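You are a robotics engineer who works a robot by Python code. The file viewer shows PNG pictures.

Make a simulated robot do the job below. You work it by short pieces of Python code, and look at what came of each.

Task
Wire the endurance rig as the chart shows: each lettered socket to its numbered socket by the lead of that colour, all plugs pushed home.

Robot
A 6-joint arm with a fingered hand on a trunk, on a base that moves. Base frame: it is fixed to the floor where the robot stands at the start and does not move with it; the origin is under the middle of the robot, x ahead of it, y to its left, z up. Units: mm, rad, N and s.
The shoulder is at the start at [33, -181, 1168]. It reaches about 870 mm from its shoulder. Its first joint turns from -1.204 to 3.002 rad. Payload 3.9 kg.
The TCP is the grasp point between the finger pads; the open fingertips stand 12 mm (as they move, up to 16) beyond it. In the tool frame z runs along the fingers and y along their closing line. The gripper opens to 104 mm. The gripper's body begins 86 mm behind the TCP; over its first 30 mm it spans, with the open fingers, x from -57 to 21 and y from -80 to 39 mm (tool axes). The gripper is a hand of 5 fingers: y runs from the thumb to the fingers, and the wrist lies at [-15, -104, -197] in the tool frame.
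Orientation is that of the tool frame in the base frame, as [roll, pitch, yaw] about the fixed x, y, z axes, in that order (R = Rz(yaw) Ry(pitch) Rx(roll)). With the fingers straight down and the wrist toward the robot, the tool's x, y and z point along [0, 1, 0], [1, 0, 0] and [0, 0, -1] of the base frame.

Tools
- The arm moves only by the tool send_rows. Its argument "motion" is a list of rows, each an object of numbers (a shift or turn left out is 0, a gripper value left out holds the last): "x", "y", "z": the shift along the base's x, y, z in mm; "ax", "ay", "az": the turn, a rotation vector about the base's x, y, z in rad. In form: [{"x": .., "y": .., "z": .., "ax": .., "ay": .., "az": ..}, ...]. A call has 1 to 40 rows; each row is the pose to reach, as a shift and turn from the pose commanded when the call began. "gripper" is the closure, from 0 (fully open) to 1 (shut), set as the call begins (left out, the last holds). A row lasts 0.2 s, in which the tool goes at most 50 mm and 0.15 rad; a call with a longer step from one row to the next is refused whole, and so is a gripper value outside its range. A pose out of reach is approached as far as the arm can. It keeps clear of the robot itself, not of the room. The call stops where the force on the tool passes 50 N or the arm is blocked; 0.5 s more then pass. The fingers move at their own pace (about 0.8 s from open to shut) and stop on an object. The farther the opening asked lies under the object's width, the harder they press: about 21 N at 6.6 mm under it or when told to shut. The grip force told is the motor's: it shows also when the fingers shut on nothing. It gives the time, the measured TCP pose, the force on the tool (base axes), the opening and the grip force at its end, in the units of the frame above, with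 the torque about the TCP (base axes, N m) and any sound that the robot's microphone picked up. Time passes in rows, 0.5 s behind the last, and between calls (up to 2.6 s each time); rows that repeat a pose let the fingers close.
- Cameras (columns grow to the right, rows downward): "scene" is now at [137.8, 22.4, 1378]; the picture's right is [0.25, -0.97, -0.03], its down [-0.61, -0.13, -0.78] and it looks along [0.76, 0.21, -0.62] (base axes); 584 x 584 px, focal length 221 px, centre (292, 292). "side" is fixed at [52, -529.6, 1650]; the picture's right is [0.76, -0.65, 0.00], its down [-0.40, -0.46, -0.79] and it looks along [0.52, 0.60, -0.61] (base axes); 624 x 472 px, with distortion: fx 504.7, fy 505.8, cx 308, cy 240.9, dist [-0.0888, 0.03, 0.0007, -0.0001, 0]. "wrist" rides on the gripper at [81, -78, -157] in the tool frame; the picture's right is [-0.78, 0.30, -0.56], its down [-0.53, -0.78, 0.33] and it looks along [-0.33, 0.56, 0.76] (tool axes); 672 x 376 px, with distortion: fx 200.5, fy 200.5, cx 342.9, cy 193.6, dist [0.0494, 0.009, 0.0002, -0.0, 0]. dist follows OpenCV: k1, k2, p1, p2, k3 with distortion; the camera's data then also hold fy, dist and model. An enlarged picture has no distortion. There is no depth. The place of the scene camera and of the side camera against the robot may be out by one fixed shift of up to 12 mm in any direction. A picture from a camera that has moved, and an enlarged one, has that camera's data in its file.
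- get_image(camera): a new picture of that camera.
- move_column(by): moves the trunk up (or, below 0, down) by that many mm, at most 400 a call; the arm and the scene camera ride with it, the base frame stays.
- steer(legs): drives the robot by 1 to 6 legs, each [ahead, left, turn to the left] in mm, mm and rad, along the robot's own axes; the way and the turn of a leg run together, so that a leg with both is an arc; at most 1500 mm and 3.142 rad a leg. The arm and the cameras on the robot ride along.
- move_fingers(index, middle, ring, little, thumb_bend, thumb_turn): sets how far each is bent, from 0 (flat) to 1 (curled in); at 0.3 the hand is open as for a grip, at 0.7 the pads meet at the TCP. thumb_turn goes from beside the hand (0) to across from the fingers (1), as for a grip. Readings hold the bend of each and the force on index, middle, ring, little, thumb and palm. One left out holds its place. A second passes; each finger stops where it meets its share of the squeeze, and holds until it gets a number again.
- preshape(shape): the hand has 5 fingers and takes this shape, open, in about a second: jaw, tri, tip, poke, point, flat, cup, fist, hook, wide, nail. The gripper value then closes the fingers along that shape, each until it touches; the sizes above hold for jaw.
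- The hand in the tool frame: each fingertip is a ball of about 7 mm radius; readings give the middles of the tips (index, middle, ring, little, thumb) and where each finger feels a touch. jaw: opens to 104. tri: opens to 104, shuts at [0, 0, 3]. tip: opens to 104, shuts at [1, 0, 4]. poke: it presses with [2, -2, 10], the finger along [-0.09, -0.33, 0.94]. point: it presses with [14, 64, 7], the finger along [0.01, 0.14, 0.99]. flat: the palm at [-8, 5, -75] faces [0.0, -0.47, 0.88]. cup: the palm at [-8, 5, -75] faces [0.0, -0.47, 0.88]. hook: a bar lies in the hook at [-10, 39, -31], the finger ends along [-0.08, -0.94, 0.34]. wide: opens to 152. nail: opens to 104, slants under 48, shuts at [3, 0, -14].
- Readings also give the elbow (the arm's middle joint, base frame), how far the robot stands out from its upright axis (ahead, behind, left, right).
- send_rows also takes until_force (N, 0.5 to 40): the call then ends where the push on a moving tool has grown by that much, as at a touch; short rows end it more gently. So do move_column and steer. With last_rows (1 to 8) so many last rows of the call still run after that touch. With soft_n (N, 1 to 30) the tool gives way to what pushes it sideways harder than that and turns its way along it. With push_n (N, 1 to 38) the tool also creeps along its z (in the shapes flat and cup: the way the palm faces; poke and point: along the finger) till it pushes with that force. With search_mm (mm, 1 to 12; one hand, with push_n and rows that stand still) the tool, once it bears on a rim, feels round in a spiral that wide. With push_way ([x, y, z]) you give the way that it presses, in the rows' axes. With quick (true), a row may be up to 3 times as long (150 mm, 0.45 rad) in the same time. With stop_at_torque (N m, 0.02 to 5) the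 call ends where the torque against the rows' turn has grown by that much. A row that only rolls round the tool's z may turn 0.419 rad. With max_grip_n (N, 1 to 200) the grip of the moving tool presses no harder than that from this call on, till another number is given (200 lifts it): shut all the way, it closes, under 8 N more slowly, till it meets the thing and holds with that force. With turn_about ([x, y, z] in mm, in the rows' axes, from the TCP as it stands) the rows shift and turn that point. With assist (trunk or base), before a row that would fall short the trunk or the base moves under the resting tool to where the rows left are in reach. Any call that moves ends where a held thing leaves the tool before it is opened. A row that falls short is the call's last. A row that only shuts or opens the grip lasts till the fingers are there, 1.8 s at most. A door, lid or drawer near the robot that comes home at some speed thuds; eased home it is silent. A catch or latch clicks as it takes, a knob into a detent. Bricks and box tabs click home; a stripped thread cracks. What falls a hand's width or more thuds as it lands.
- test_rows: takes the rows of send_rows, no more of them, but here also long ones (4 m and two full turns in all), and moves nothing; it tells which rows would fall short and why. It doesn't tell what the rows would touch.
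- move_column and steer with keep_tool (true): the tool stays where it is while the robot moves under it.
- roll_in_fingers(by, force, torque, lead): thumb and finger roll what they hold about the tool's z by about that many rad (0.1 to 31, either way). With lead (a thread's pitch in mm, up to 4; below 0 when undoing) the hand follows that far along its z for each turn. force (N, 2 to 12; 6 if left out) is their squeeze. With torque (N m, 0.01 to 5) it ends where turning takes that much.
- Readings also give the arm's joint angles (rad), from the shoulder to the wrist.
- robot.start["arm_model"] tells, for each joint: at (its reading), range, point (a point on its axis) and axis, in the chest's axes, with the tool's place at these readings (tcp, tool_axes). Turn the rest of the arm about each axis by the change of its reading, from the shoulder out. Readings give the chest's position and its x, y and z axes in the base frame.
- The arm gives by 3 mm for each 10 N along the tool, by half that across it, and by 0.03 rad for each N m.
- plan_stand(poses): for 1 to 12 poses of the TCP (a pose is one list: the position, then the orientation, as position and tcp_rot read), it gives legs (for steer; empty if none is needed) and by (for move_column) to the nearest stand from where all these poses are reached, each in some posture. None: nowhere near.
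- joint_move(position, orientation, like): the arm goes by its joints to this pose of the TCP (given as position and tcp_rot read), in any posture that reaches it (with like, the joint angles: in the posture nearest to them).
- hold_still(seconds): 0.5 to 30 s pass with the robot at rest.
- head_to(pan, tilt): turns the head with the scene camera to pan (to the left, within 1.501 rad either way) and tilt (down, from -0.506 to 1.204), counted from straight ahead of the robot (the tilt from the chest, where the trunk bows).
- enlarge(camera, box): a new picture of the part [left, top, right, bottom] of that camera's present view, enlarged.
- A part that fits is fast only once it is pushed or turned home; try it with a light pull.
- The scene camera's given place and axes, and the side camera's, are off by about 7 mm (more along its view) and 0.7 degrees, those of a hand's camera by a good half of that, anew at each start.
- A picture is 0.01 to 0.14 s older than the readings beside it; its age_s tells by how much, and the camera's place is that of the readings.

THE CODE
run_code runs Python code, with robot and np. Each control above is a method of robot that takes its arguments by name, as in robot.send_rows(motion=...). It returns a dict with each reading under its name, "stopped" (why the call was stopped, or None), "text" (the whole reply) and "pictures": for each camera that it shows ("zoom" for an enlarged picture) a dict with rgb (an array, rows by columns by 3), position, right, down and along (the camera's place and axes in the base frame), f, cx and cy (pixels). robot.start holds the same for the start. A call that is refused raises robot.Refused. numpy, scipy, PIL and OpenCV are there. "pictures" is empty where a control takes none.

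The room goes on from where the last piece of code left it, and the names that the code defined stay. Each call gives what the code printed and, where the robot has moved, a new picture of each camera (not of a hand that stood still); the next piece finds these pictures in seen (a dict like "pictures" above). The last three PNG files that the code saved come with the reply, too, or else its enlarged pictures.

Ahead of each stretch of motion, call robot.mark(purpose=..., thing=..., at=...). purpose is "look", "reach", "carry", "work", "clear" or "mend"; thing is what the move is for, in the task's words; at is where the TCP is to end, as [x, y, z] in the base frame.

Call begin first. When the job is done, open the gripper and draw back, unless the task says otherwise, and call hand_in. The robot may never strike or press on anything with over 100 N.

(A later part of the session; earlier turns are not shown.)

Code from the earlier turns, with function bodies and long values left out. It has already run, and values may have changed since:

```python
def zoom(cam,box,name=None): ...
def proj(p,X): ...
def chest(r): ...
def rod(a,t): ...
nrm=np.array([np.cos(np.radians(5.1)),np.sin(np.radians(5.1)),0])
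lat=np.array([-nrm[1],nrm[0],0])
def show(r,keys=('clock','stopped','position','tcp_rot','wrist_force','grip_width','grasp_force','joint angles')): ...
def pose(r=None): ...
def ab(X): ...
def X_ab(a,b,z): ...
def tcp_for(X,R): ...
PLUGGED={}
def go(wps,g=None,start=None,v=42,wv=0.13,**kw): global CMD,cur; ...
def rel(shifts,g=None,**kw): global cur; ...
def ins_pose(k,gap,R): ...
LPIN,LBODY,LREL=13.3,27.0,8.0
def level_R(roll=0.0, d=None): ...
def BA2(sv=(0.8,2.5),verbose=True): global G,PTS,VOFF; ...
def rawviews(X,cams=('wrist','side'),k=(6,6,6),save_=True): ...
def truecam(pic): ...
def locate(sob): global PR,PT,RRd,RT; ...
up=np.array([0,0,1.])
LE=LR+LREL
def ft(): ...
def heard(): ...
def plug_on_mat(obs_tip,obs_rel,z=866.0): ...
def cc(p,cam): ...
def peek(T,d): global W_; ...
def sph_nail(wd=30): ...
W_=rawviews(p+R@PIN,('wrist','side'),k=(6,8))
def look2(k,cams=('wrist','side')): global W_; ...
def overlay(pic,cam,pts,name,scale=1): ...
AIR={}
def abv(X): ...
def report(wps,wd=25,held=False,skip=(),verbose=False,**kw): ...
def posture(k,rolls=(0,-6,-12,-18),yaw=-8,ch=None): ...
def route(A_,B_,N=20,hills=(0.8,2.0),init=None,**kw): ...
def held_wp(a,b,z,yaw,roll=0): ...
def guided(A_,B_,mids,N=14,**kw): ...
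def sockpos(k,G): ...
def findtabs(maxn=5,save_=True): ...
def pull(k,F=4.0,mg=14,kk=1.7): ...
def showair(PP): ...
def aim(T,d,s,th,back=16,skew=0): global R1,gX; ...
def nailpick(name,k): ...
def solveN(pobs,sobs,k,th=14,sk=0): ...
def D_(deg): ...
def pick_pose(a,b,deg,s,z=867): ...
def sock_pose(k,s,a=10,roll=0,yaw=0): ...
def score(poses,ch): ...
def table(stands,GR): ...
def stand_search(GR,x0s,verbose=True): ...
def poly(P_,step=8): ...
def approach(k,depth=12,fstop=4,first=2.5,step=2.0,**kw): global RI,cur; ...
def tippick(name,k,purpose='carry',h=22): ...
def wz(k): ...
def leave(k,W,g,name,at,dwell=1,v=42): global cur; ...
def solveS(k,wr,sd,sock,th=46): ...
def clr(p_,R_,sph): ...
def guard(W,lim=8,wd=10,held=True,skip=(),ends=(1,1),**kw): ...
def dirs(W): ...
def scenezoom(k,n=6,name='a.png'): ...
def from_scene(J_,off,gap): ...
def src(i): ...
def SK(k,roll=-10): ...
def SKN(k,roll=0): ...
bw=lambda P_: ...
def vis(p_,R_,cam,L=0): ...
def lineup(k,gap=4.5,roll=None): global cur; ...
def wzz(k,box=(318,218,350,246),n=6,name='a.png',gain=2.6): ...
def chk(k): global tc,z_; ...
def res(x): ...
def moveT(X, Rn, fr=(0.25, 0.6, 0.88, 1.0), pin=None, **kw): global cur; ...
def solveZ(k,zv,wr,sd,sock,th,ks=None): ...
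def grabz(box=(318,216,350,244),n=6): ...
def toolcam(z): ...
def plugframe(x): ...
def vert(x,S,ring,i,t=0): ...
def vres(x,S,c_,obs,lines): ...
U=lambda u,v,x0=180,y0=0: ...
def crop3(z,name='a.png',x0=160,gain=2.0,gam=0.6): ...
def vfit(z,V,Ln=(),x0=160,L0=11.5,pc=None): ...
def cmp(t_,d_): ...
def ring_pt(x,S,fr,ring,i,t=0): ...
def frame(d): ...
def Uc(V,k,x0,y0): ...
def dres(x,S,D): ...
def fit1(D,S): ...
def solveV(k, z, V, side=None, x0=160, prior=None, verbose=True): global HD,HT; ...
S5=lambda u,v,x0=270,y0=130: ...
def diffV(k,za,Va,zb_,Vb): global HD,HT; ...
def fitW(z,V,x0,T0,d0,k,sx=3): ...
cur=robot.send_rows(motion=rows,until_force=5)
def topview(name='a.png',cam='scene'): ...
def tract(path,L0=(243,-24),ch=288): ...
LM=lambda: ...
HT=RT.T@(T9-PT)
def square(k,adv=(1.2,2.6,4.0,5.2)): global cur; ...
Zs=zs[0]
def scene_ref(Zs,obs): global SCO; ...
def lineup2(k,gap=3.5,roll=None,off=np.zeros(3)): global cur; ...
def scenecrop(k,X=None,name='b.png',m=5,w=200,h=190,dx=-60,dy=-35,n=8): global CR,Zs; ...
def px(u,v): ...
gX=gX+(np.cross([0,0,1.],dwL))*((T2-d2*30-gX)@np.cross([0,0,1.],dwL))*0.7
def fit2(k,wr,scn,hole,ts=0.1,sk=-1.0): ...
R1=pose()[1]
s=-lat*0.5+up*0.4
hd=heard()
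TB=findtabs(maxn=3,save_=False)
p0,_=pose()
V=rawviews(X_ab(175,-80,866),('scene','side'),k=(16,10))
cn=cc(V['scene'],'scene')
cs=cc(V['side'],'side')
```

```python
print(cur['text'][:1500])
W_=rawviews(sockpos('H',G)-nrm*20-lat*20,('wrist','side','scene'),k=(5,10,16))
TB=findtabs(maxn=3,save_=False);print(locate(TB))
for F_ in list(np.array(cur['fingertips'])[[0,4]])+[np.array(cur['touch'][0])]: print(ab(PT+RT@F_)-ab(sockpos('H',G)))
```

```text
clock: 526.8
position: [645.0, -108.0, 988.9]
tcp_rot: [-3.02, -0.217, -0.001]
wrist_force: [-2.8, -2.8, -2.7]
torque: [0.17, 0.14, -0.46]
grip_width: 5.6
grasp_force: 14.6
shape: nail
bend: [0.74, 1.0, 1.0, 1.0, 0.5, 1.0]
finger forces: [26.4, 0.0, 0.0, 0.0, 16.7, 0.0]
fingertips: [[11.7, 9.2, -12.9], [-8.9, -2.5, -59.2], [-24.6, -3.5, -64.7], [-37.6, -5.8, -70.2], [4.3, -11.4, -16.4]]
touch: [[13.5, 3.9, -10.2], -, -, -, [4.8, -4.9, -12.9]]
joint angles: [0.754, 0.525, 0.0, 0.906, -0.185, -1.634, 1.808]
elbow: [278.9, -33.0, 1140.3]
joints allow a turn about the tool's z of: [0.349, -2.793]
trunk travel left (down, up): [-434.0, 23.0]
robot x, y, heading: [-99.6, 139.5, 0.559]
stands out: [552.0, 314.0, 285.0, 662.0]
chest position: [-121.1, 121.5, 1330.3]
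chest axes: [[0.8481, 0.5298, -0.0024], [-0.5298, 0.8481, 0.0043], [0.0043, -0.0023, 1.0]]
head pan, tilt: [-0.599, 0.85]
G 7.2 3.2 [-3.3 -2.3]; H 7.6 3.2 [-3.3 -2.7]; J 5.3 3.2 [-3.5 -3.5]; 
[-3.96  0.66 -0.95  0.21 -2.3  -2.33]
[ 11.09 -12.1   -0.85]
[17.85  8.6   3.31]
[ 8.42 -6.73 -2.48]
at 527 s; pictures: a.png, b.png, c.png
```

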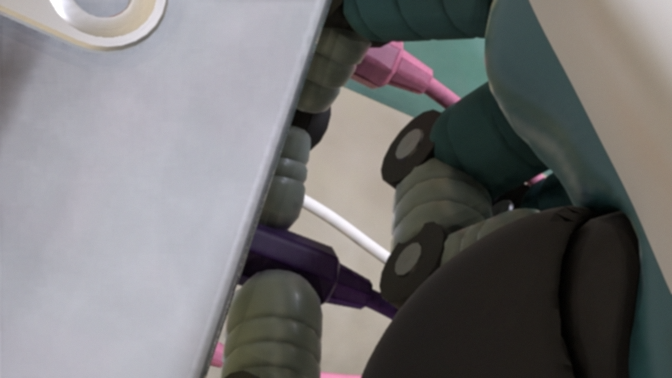

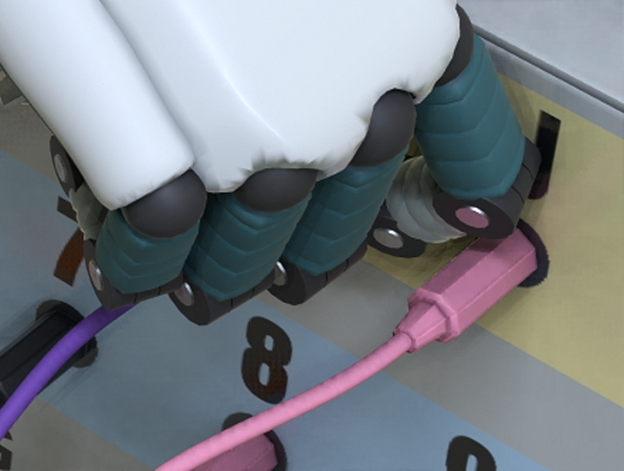

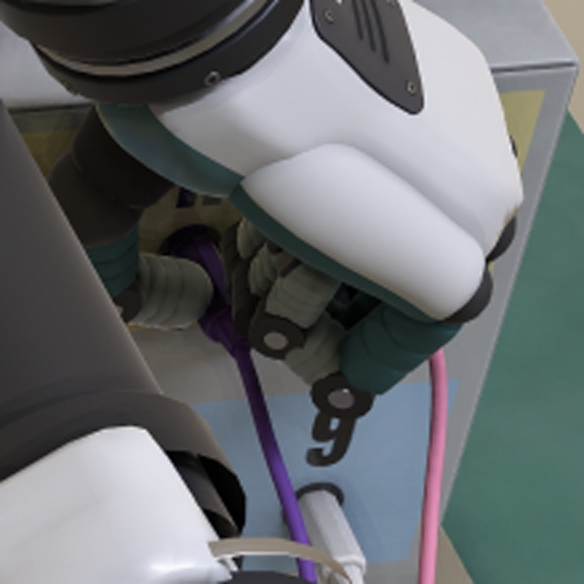

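```python
TkL,dkL=plug_on_mat([(cn,189,318)],[(cn,397,305),(cs,383,293)])
TkL,dkL=plug_on_mat([(cn,189,318)],[(cn,397,305)])
AIR['purple']=poly([(36,-240,919),(70,-245,905),(105,-262,890),(135,-285,895),(145,-305,925),(130,-322,960),(100,-332,988),(70,-335,1000),(36,-336,1004)],3)
AIR.pop('black',None)
aim(TkL,dkL,1,14,18.5)
for ro in (0,-5,-8,-12,-15):
    R_=rod(dkL,np.radians(ro))@R1;p_=tcp_for(gX,R_);A=np.array(list(sph_nail(14).values()));names=list(sph_nail(14));X=abv(p_+A[:,:3]@R_.T)
    out={}
    for c_,v_ in AIR.items():
        D=np.linalg.norm(X[:,None]-np.array(v_)[None],axis=2).min(1)-A[:,3]-2.2
        if D.min()<25: out[c_]=(round(float(D.min()),1),names[D.argmin()])
    print(ro,out,[round(float(v),2) for v in score([(p_,R_)],chest(cur))[0][:2]])
Zs2=zoom('scene',[245,240,345,325]);overlay(Zs2,'scene',[X_ab(*x_) for k_ in ('red','blue','green','yellow','orange') for x_ in AIR[k_][::2]],'a.png')
Zd=zoom('side',[240,230,380,350]);overlay(Zd,'side',[X_ab(*x_) for k_ in ('red','blue','green','yellow','orange','purple') for x_ in AIR[k_][::2]],'b.png')
```

```text
tri [ 175.44 -100.1   862.41] [1.4, 1.4] spread [[179.7, -99.9], [176.0, -102.1]]
tip [177.04 -52.47 866.  ] dir 93.9 len 48.6
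tip [177.04 -52.47 866.  ] dir 91.6 len 47.5
0 {'green': (-0.5, 'ipip'), 'red': (16.4, 'ipip'), 'yellow': (-1.2, 'lmcp')} [0.21, 212.48]
-5 {'green': (1.7, 'ipip'), 'red': (16.7, 'ipip'), 'yellow': (2.5, 'lmcp')} [0.17, 197.23]
-8 {'green': (2.0, 'ipip'), 'red': (17.2, 'ipip'), 'yellow': (5.3, 'lmcp')} [0.16, 186.86]
-12 {'green': (3.2, 'ipip'), 'red': (18.3, 'ipip'), 'yellow': (9.2, 'lmcp')} [0.15, 171.25]
-15 {'green': (4.5, 'ipip'), 'red': (19.1, 'ipip'), 'yellow': (12.2, 'lmcp')} [0.13, 158.09]
at 527 s; pictures: a.png, b.png
```

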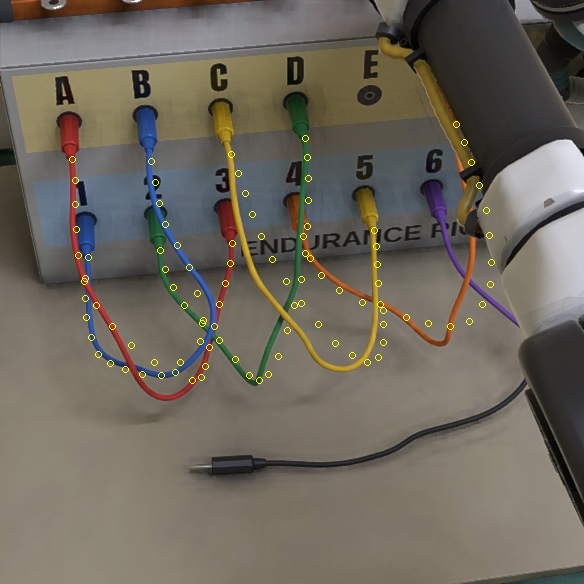

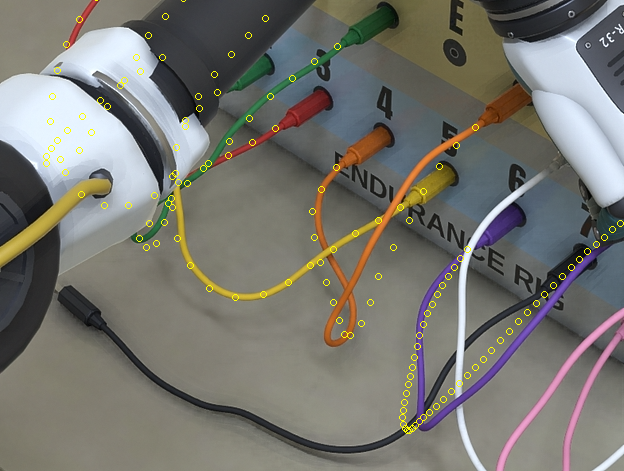

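```python
TkL,dkL=X_ab(175.5,-53,866),D_(92.5)
aim(TkL,dkL,1,14,18.5);R1=rod(dkL,np.radians(-3))@R1
p,R=pose();A_=(p-nrm*10+up*28,R);B_=(tcp_for(gX+up*52-nrm*26,R1),R1)
W=[(p-nrm*2+up*5+lat*0.8,R),(p-nrm*6+up*16+lat*0.8,R),A_]+route(A_,B_,N=18,wd=18,cmin=24)+[(tcp_for(gX+up*30-nrm*11,R1),R1),(tcp_for(gX+up*14-nrm*2,R1),R1)]
ok=report(W,wd=16) and guard(W,lim=8,wd=16,held=False,ends=(2,3));print(ok);dirs(W)
```

```text
rows 16 det 137.89 margin 0.2 err 0.0 dq 0.18 {'rig': (14.6, 'tip', 0), 'rail': (36.6, 'tip', 0), 'mat': (13.2, 'ttip', 15), 'plugs': (9.8, 'ttip', 0), 'cords': (-4.0, 'lmcp', 15)}
 pinch [[24, -340, 1024], [36, -330, 1042], [48, -312, 1044], [62, -293, 1041], [77, -273, 1035], [93, -253, 1029], [110, -232, 1021], [128, -212, 1014], [146, -192, 1006], [164, -173, 998], [181, -153, 989], [194, -134, 976], [201, -113, 955], [203, -90, 928], [187, -85, 897], [179, -85, 882]]
every row is in reach
clearances [10, 22, 26, 31, 25, 29, 24, 30, 44, 46, 32, 22, 15, 21, 8, -4]
True
[(4, 0, -7), (4, 0, -7), (4, 0, -7), (9, 0, -6), (14, 0, -6), (20, 0, -6), (25, 0, -6), (30, 0, -6), (35, 0, -6), (41, 1, -5), (46, 1, -5), (51, 1, -4), (56, 1, -3), (61, 1, -2), (66, 1, -1), (71, 1, -1), (76, 1, 0), (81, 1, 1), (85, 1, 2), (90, 1, 2), (95, 1, 3), (95, 1, 3), (95, 1, 3)]
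at 527 s; pictures: scene, wrist, side
```

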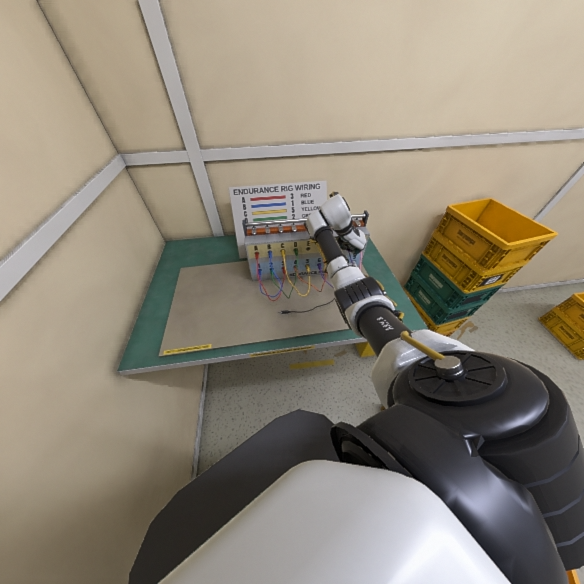

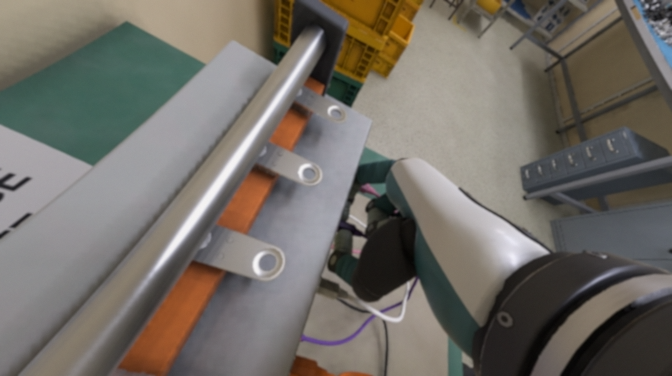

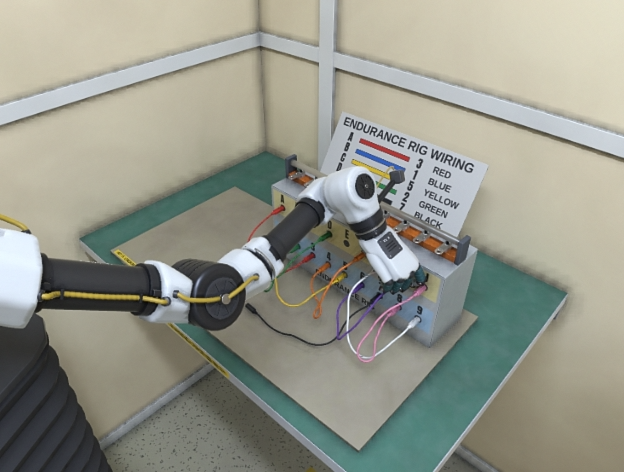

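```python
leave('H',W,0.862,'black lead, left plug',tcp_for(gX,R1),dwell=2,v=40);ft();peek(TkL,dkL)
zoom('side',[330,245,440,340],'c.png');
```

```text
every row is in reach
{'clock': 530.9, 'stopped': None, 'position': [459.9, 135.6, 868.9], 'tcp_rot': [3.088, -0.242, 1.642], 'wrist_force': [-0.8, 0.5, 0.5], 'grip_width': 15.4, 'grasp_force': 0.0, 'joint angles': [-0.003, 0.192, 0.0, 1.789, 0.003, -1.07, 0.646]}
[] err [-2.19  2.59  2.05]
  tips [3.2, 14.5, -13.8] [2.9, -15.0, -14.7] touch None
wrist fingers [[366.0, 106.0], [313.0, 282.0]] pinch,tip,relief [[326.0, 209.0], [146.0, 125.0], [416.0, 258.0]]
side fingers [[334.0, 185.0], [250.0, 242.0]] pinch,tip,relief [[316.0, 254.0], [245.0, 199.0], [357.0, 291.0]]
at 531 s; pictures: scene, wrist, side, a.png, b.png, c.png
```

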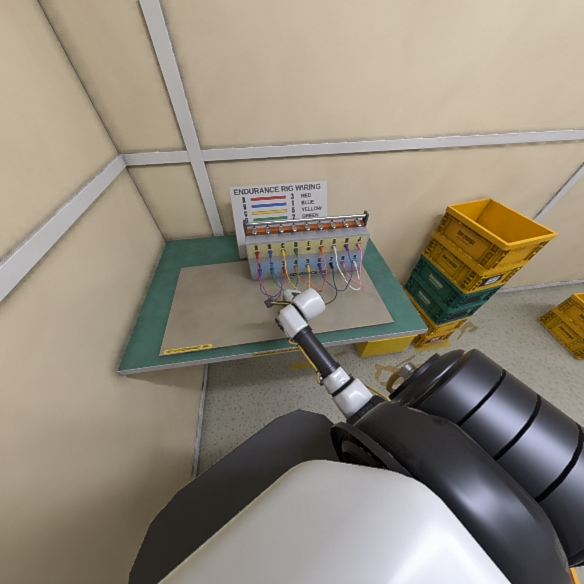

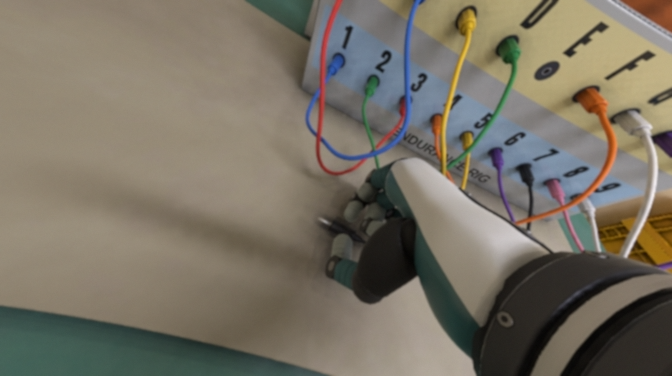

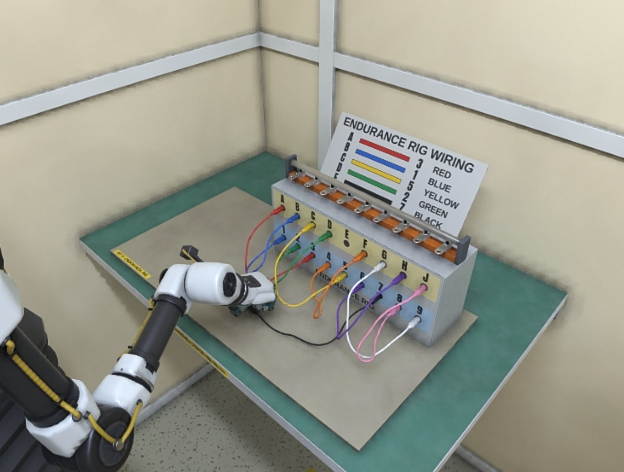

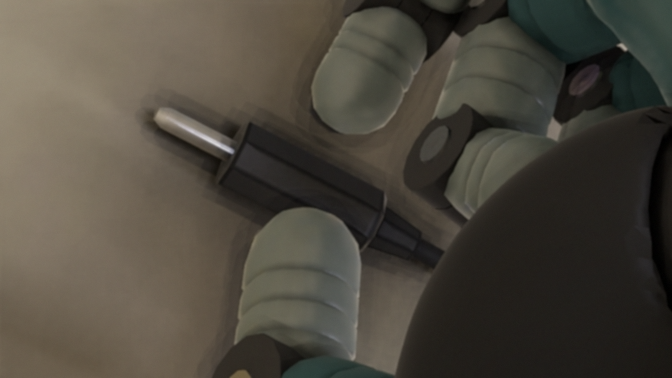

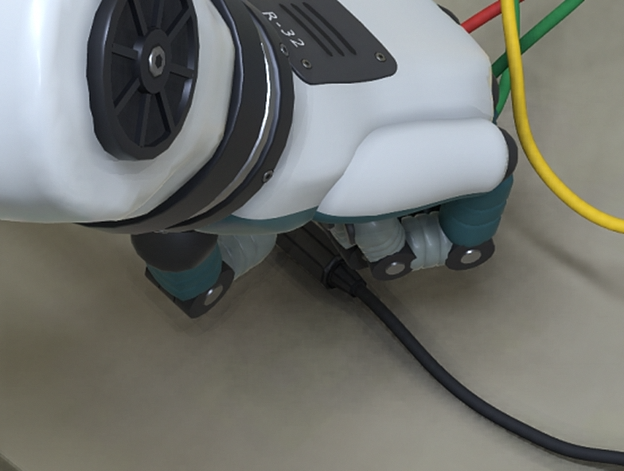

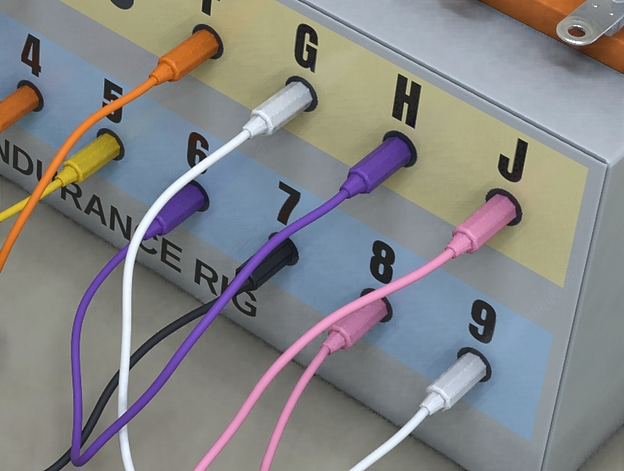

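```python
cw=cc(W_['wrist'],'wrist');TkL,dkL=plug_on_mat([(cw,154,115)],[(cw,416,249)])
g_old=gX.copy();aim(TkL,dkL,1,14,18.5);print(gX-g_old);R1=pose()[1]
nailpick('black lead, left plug','E')
```

```text
tip [173.41 -53.56 866.  ] dir 91.7 len 48.3
[ 1.69 -0.4   0.  ]
{'clock': 531.6, 'stopped': None, 'position': [464.5, 131.9, 854.6], 'wrist_force': [-0.6, -0.1, 0.6], 'torque': [-0.04, -0.04, -0.04], 'grip_width': 15.4, 'grasp_force': 0.0, 'finger forces': [0.0, 0.0, 0.1, 0.1, 0.1, 0.1]}
{'clock': 532.3, 'stopped': None, 'position': [465.6, 132.7, 852.8], 'wrist_force': [-1.0, -0.2, 1.6], 'torque': [-0.02, 0.02, -0.01], 'grip_width': 15.5, 'grasp_force': 0.0, 'finger forces': [0.1, 0.1, 0.0, 0.0, 1.2, 0.0]}
  tips [3.2, 14.5, -13.8] [3.4, -14.9, -16.4] touch [None, None, None, None, [-1.8, -17.6, -7.9]]
  pinch [175.34 -85.36 867.45] target [175.14 -85.31 867.5 ]
True 867.4540540038461
{'clock': 534.1, 'stopped': None, 'position': [465.3, 132.2, 852.3], 'wrist_force': [0.2, 1.1, 2.3], 'torque': [0.02, 0.01, -0.02], 'grip_width': 7.0, 'grasp_force': 10.9, 'finger forces': [10.7, 0.1, 0.0, 0.0, 9.9, 0.0]}
  tips [5.0, 9.6, -13.5] [1.9, -11.6, -15.5] touch [[2.7, 6.0, -14.0], None, None, None, [3.7, -5.6, -15.3]]
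  pinch [175.64 -85.83 866.96]
[[2.7, 6.0, -14.0], None, None, None, [3.7, -5.6, -15.3]]
{'clock': 535.3, 'stopped': None, 'position': [465.5, 131.8, 872.4], 'wrist_force': [-1.0, -0.2, 0.2], 'torque': [0.02, -0.03, 0.0], 'grip_width': 6.9, 'grasp_force': 11.1, 'finger forces': [9.5, 0.0, 0.0, 0.1, 9.6, 0.0]}
  tips [5.0, 9.6, -13.5] [1.9, -11.6, -15.5] touch [[2.7, 4.4, -12.7], None, None, None, [2.8, -5.6, -14.6]]
True
wrist tip,front,rear,relief,socket [[206.0, 131.0], [288.0, 170.0], [450.0, 248.0], [502.0, 272.0], [1463.0, -649.0]]
side tip,front,rear,relief,socket [[269.0, 195.0], [300.0, 219.0], [363.0, 269.0], [384.0, 286.0], [1088.0, -207.0]]
at 535 s; pictures: scene, wrist, side, a.png, b.png
```

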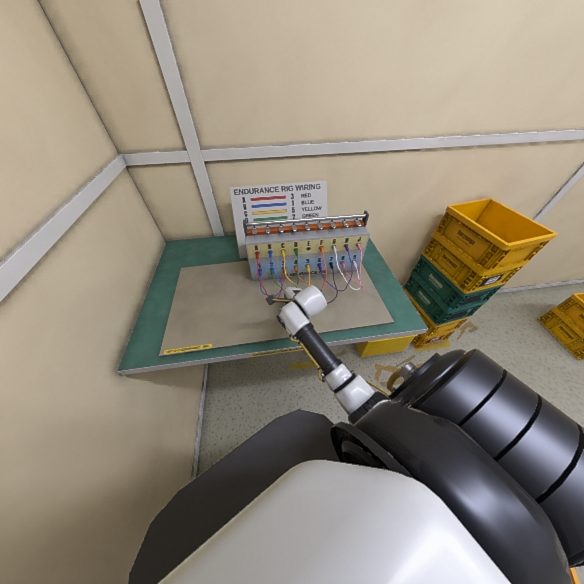

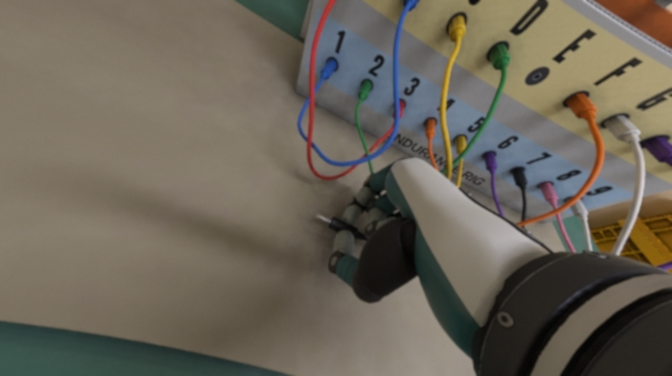

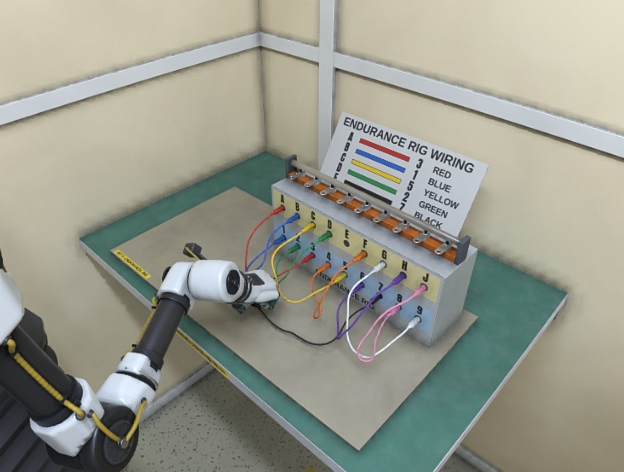

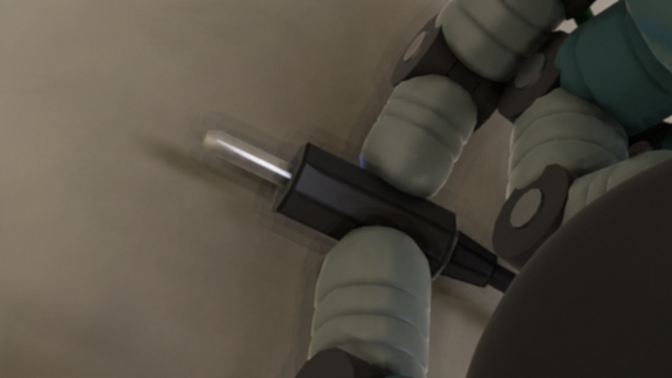

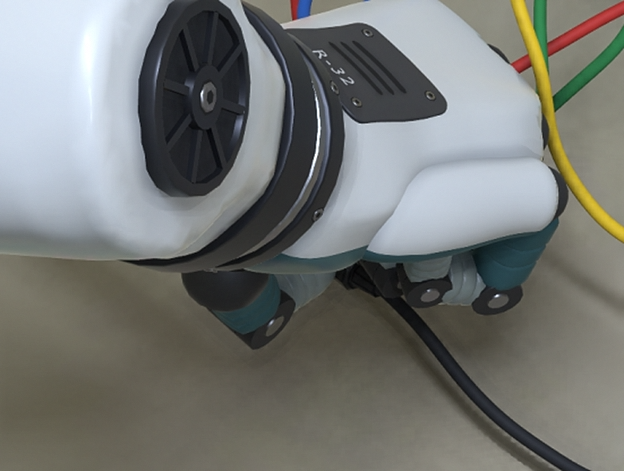

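```python
e=solveN([('wrist',W_['wrist'],0,204,137),('wrist',W_['wrist'],LPIN,290,178),('wrist',W_['wrist'],LE-1,493,272)],[],'E',sk=-1.5)
posture('E',rolls=(4,7),yaw=0)
AIR['orange']=poly([(36,-144,919),(70,-152,908),(100,-182,890),(122,-212,893),(130,-228,925),(112,-236,965),(75,-240,993),(36,-240,1004)],3)
p,R=pose();R3=level_R(np.radians(6.5));p3=ins_pose('E',11,R3)
A_=(p+up*3-nrm*16,R);B_=(p3-nrm*16+up*2,R3)
mids=[held_wp(206,-105,905,78,-1),held_wp(208,-135,935,54,1),held_wp(198,-166,968,32,3),held_wp(165,-188,995,15,5),held_wp(108,-194,1008,7,6.5)]
W=[A_]+guided(A_,B_,mids,N=18,wd=10,held=True,cmin=14,dmin=45)+[(p3,R3)]
ok=report(W,wd=10,held=True,v=32,wv=0.12) and guard(W,lim=7,v=32,wv=0.12,ends=(1,2));dirs(W);print(ok)
```

```text
HT [31.82 -1.8  -6.61] theta 13.2 skew -1.2 pinch from tip 29.7 dpose [ 0.  0.  0.  0.  0. -0.  0.  0.]
res [ 0.3  0.4 -0.9 -0.6  0.7  0.1] [] [ 0.1  0.3 -0.5]
tip - socket (a,b,z) [ 175.5   136.94 -115.89] yaw 89.7 pitch 0.6
4 [(-264.54, 0.37, 0.0), (-300.85, 0.28, 0.1), (-306.58, 0.25, 0.2), (-310.29, 0.22, 0.3)] [ 0.89  0.25  0.    0.75 -0.46 -1.64  1.92] {'rig': (8.9, 'tip', 0), 'rail': (30.9, 'tip', 0), 'mat': (137.1, 'itip', 0), 'plugD': (1.9, 'tip', 0), 'plugF': (4.5, 'idip', 0)}
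7 [(-267.61, 0.36, 0.0), (-298.84, 0.27, 0.1), (-303.27, 0.24, 0.2), (-305.55, 0.2, 0.3)] [ 0.89  0.26  0.    0.79 -0.4  -1.65  1.91] {'rig': (8.9, 'tip', 0), 'rail': (30.9, 'tip', 0), 'mat': (136.4, 'itip', 0), 'plugD': (3.3, 'tip', 0), 'plugF': (3.2, 'idip', 0)}
rows 16 det 180.68 margin 0.12 err 0.0 dq 0.21 {'rig': (10.0, 'pin', 15), 'rail': (32.0, 'pin', 15), 'mat': (21.6, 'rear', 0), 'plugs': (4.5, 'tip', 15), 'cords': (8.6, 'ipip', 0)}
 pinch [[192, -86, 890], [202, -94, 901], [206, -102, 908], [207, -111, 916], [207, -121, 925], [206, -131, 934], [204, -141, 944], [201, -152, 955], [195, -163, 966], [186, -174, 978], [171, -182, 989], [147, -189, 999], [117, -192, 1004], [86, -193, 1006], [55, -193, 1007], [41, -193, 1005]]
every row is in reach
clearances [9, 14, 18, 16, 15, 14, 20, 22, 17, 25, 40, 39, 30, 19, 11, 5]
[(94, 1, 3), (89, 0, 3), (83, 0, 2), (77, 0, 2), (72, 0, 1), (66, 0, 1), (60, 0, 0), (55, 0, 0), (49, 0, 0), (44, 0, -1), (39, 0, -1), (34, 0, -1), (29, 0, -2), (25, 0, -2), (20, 0, -3), (16, 0, -4), (12, 0, -5), (9, 0, -6), (5, 0, -6), (5, 0, -6)]
True
at 535 s; pictures: scene, wrist, side
```

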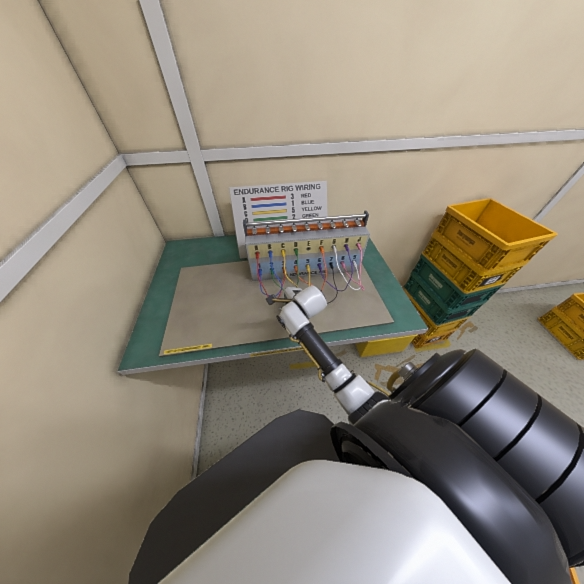

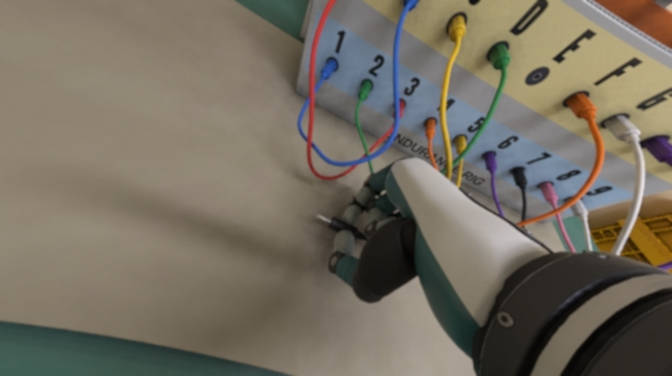

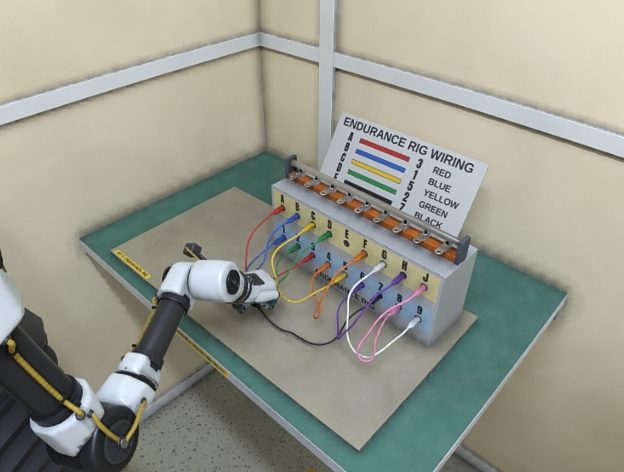

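```python
robot.mark(purpose='carry',thing='black lead, left plug to socket E',at=W[-1][0].tolist())
go(W,v=32,wv=0.12,g=1.0,max_grip_n=12);ft();print(cur['finger forces'],heard());look2('E',('wrist','side'));Wk=W_.copy()
TB=findtabs(maxn=4,save_=False);locate(TB);acc=scenecrop('E',m=5,w=170,h=210,dx=-60,dy=-25,name='c.png')
```

```text
{'clock': 539.1, 'stopped': None, 'position': [608.2, 36.1, 992.0], 'tcp_rot': [-3.029, -0.221, 0.037], 'wrist_force': [-0.8, 0.4, -0.2], 'grip_width': 6.0, 'grasp_force': 5.9, 'joint angles': [0.744, 0.258, 0.0, 1.058, -0.398, -1.789, 1.885]}
  err [ 0.03 -0.96  1.2 ] [-0.23  0.32 -0.09]
  tips [5.0, 9.6, -13.5] [3.0, -12.1, -14.5] touch [[3.7, 5.1, -12.7], None, None, None, [3.0, -5.8, -14.0]]
[6.1, 0.0, 0.1, 0.0, 6.2, 0.0] []
wrist tip,front,rear,relief,socket [[205.0, 132.0], [288.0, 170.0], [450.0, 245.0], [501.0, 269.0], [143.0, 102.0]]
side tip,front,rear,relief,socket [[376.0, 202.0], [342.0, 225.0], [270.0, 272.0], [247.0, 287.0], [402.0, 191.0]]
D 11.0 3.2 [-2.6 -1.9]; E 8.3 3.2 [-2.7 -2.1]; F 7.9 3.2 [-2.8 -2.3]; G 7.8 3.2 [-2.9 -2.4]; 
socket,tip,front,rear,relief [[305.0, 132.0], [327.0, 285.0], [379.0, 471.0], [477.0, 818.0], [514.0, 947.0]]
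at 539 s; pictures: scene, wrist, side, a.png, b.png, c.png
```

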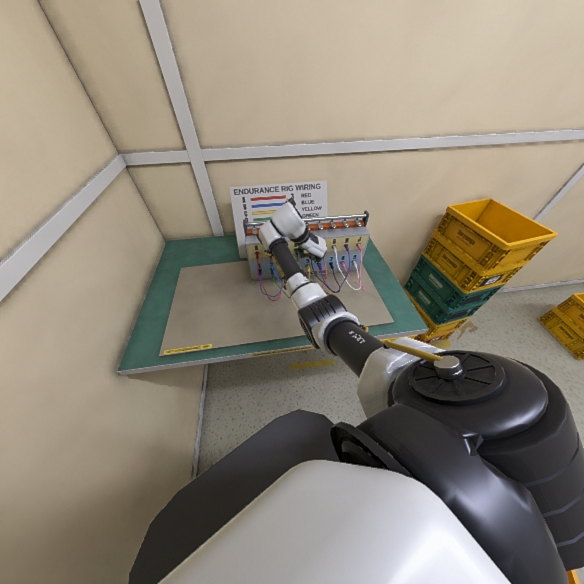

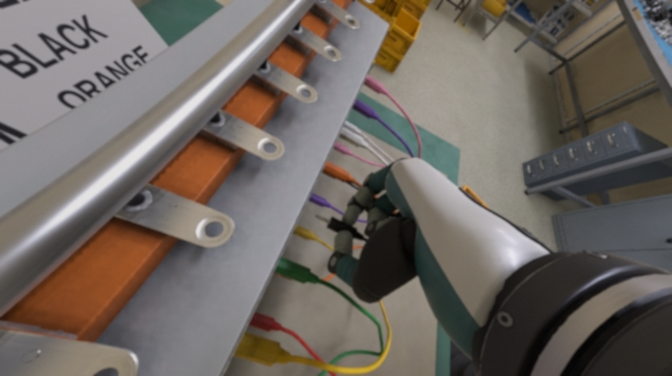

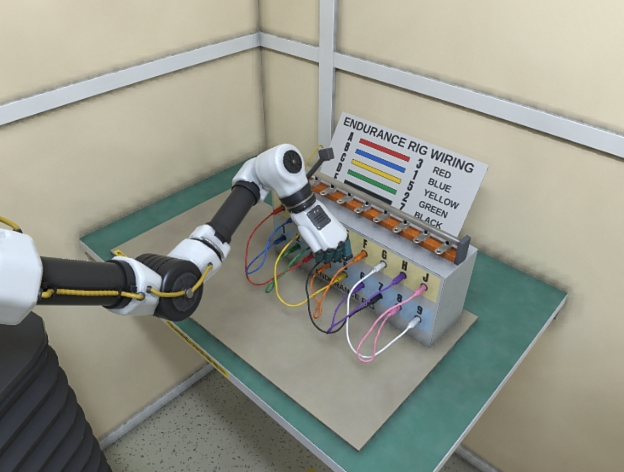

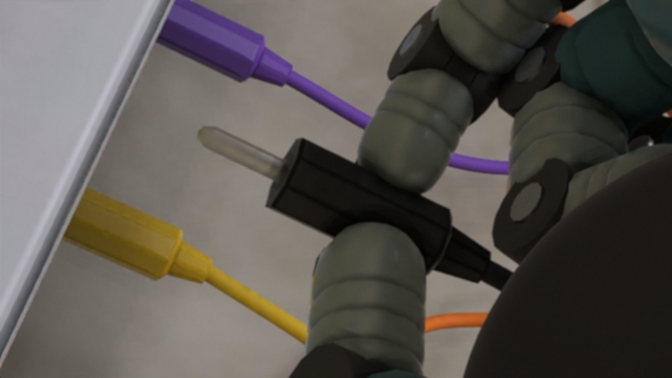

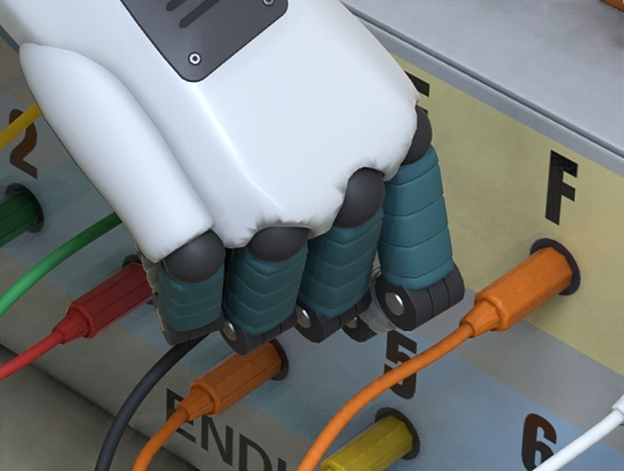

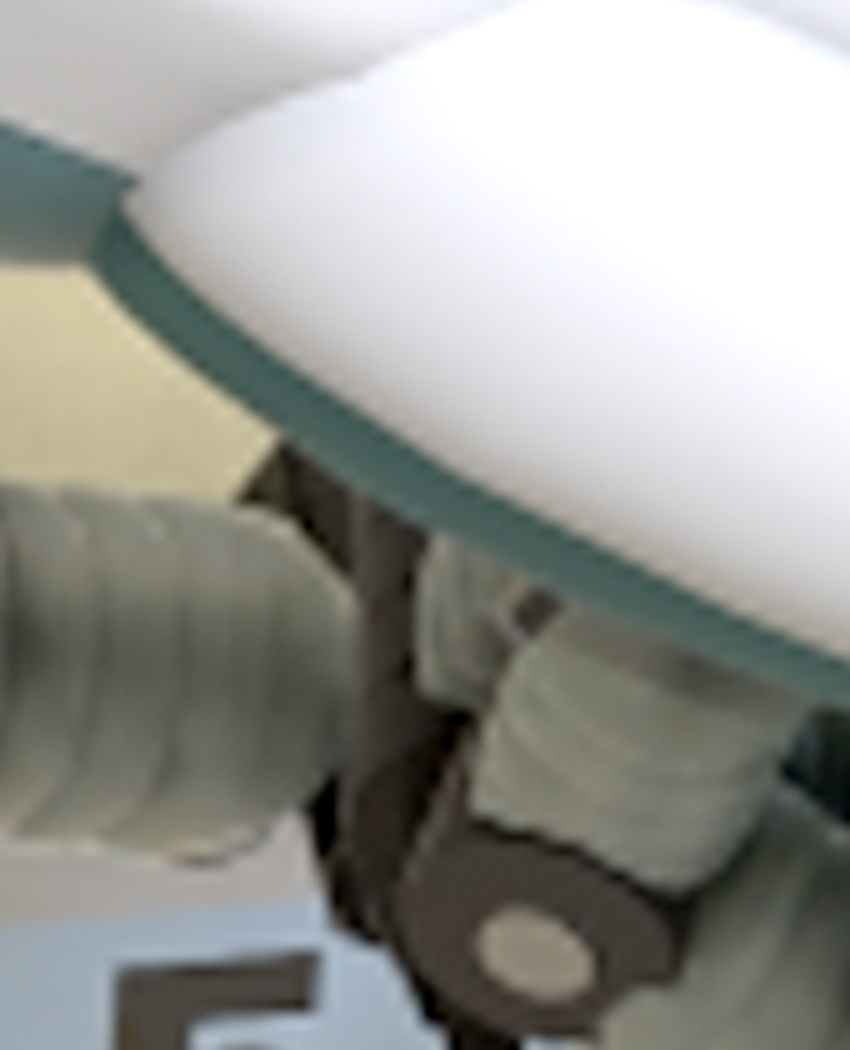

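```python
e=fit2('E',[(0,198,134),(13.7,283,174),(47.4,486,266)],[(13.7,346,508)],(265,149),ts=0.015,sk=-1.7)
c_=truecam(Wk['wrist']);print(proj(c_,[sockpos(k_,G)-nrm*x for k_ in '56' for x in (24.7,33.7)]).round().tolist())
sp=robot.get_image(camera='scene')['pictures']['scene'];print(sp['position'],robot.start['pictures']['scene']['position'],robot.start.get('head pan, tilt'),robot.start.get('chest position'),cur['chest position'])
```

```text
HT [31.97 -1.77 -5.01] theta 14.2 skew -0.9 pinch from tip 29.6 dpose [-3.04  0.24 -0.53 -1.61 -1.53 -2.1   0.15  0.26]
res [ 0.4 -0.   0.4 -0.4 -0.2 -0.3 -0.7 -0.1] [-0.6  0.3 -0.1  0.3  0.4  0.1  0.5  0.1  0.6  0.1] [ 0.3  0.4 -1.1]
tip - socket (a,b,z) [12.19  1.24 -0.57] yaw -0.3 pitch -1.2
[[168.0, 256.0], [208.0, 274.0], [253.0, 60.0], [288.0, 77.0]]
[ -12.4  130.4 1524. ] [ 137.8   22.4 1378. ] [0.25, 0.585] [-4.3, -2.6, 1170.6] [-122.6, 124.1, 1330.6]
at 539 s; pictures: none, as the robot has not moved
```

```python
lineup2('E',3.0)
TB=findtabs(maxn=4,save_=False);print(locate(TB),ab(PT+RT@HT)-ab(sockpos('E',G)))
look2('E',('wrist',));Wk=W_.copy()
acc=scenecrop('E',m=6,w=150,h=130,dx=-65,dy=-30)
```

```text
turn [ 0.1 -1.2  0.3] {'rig': (26.0, 'tip'), 'rail': (48.0, 'tip'), 'mat': (137.6, 'itip'), 'plugs': (4.1, 'tip'), 'cords': (8.5, 'tip')}
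{'clock': 540.5, 'stopped': None, 'position': [618.0, 36.4, 991.3], 'tcp_rot': [-3.03, -0.243, 0.047], 'wrist_force': [0.6, -0.1, 0.5], 'grip_width': 6.4, 'grasp_force': 5.2, 'joint angles': [0.759, 0.262, 0.0, 1.023, -0.401, -1.747, 1.89]}
  tips [3.4, 8.9, -13.4] [2.7, -11.8, -16.5] touch [[4.0, 4.7, -13.1], None, None, None, [3.3, -6.5, -14.3]]
D 10.1 3.2 [-0.4 -1.5]; E 8.1 3.2 [-0.8 -1.2]; F 7.0 3.2 [-1.1 -0.9]; G 7.2 3.2 [-1.4 -0.6]; 
[-1.37  1.04  0.65 -1.28 -1.33 -1.76] [2.58 0.49 0.18]
wrist tip,front,rear,relief,socket [[205.0, 134.0], [288.0, 172.0], [450.0, 246.0], [501.0, 270.0], [196.0, 133.0]]
socket,tip,front,rear,relief [[398.0, 183.0], [397.0, 221.0], [462.0, 441.0], [581.0, 850.0], [626.0, 1003.0]]
at 540 s; pictures: scene, wrist, side, a.png, b.png
```

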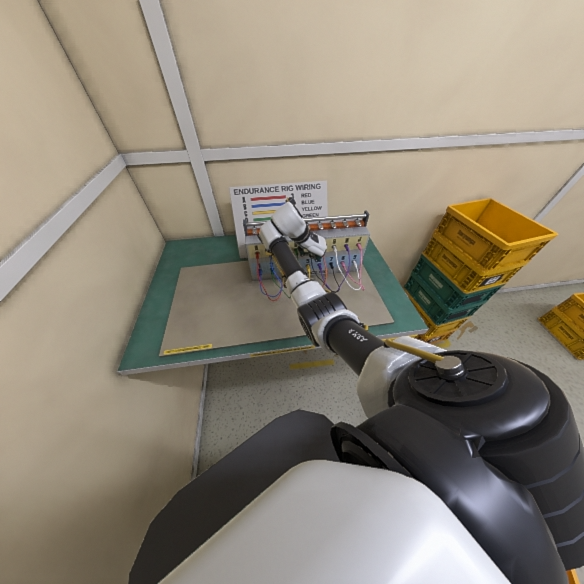

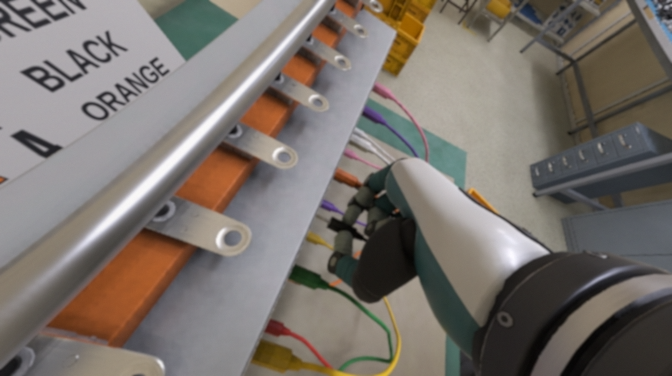

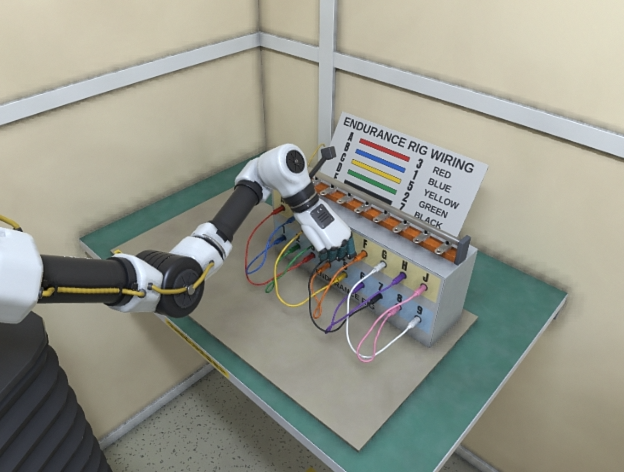

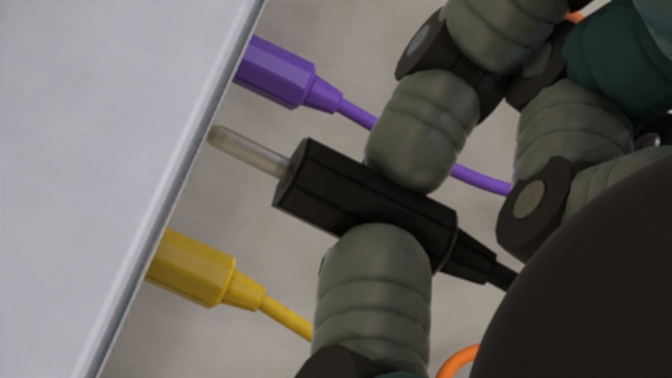

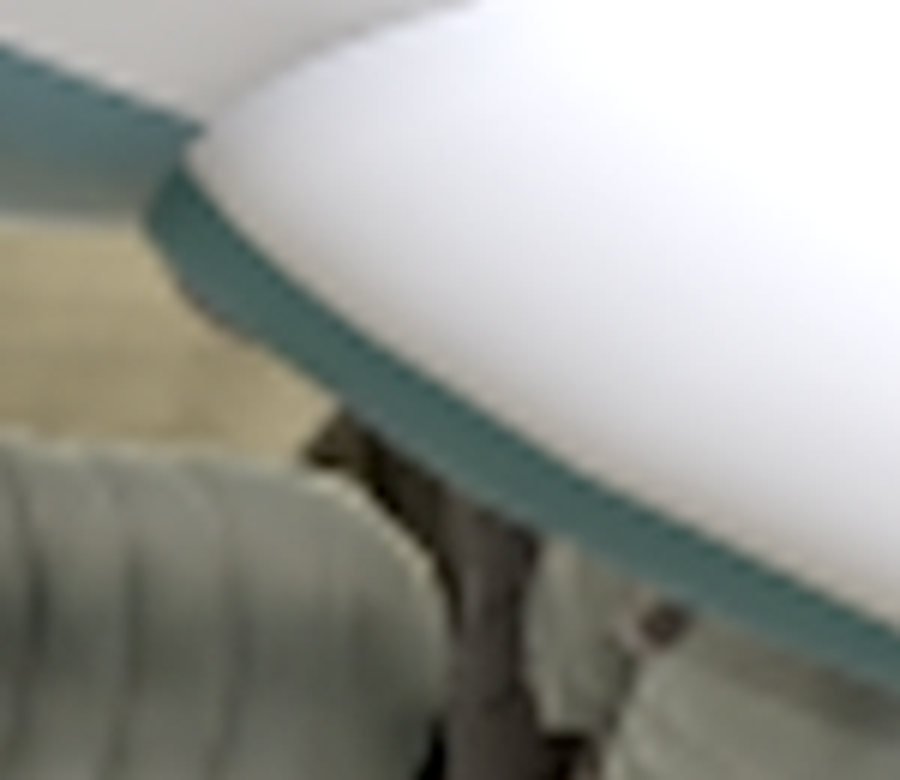

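```python
robot.mark(purpose='look',thing='black pin before socket E',at=pose()[0].tolist())
cur=robot.head_to(pan=0.2,tilt=0.85);show(cur);ft()
TB=findtabs(maxn=4,save_=False);print(locate(TB),ab(PT+RT@HT)-ab(sockpos('E',G)))
acc=scenecrop('E',m=5,w=190,h=190,dx=-80,dy=-60)
c_=cc(Zs,'scene');s_=sockpos('E',G);uv=proj(c_,[s_,s_+lat,s_+up,s_-nrm]);Jm=(uv[1:]-uv[0])*5;print(Jm.round(1).tolist())
look2('E',('wrist',))
```

```text
{'clock': 542.0, 'stopped': None, 'position': [617.2, 35.7, 990.9], 'tcp_rot': [-3.032, -0.241, 0.045], 'wrist_force': [-1.1, 0.1, -0.3], 'grip_width': 6.3, 'grasp_force': 5.4, 'joint angles': [0.757, 0.262, 0.0, 1.028, -0.401, -1.751, 1.888]}
  tips [3.4, 8.9, -13.4] [3.4, -11.9, -14.6] touch [[3.0, 4.3, -12.9], None, None, None, [2.0, -7.1, -14.6]]
D 10.7 3.2 [-1.3 -1.5]; E 8.2 3.2 [-1.6 -1.3]; F 7.0 3.2 [-2. -1.]; G 7.5 3.2 [-2.3 -0.9]; 
[-2.08  0.7   0.68 -1.04 -1.83 -2.3 ] [ 3.22 -0.07  0.45]
socket,tip,front,rear,relief [[405.0, 305.0], [402.0, 354.0], [345.0, 592.0], [238.0, 1036.0], [198.0, 1203.0]]
[[-31.8, -13.4], [18.6, -16.7], [-4.2, 17.2]]
wrist tip,front,rear,relief,socket [[205.0, 134.0], [287.0, 172.0], [450.0, 246.0], [501.0, 270.0], [195.0, 135.0]]
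at 542 s; pictures: scene, wrist, side, b.png, a.png
```

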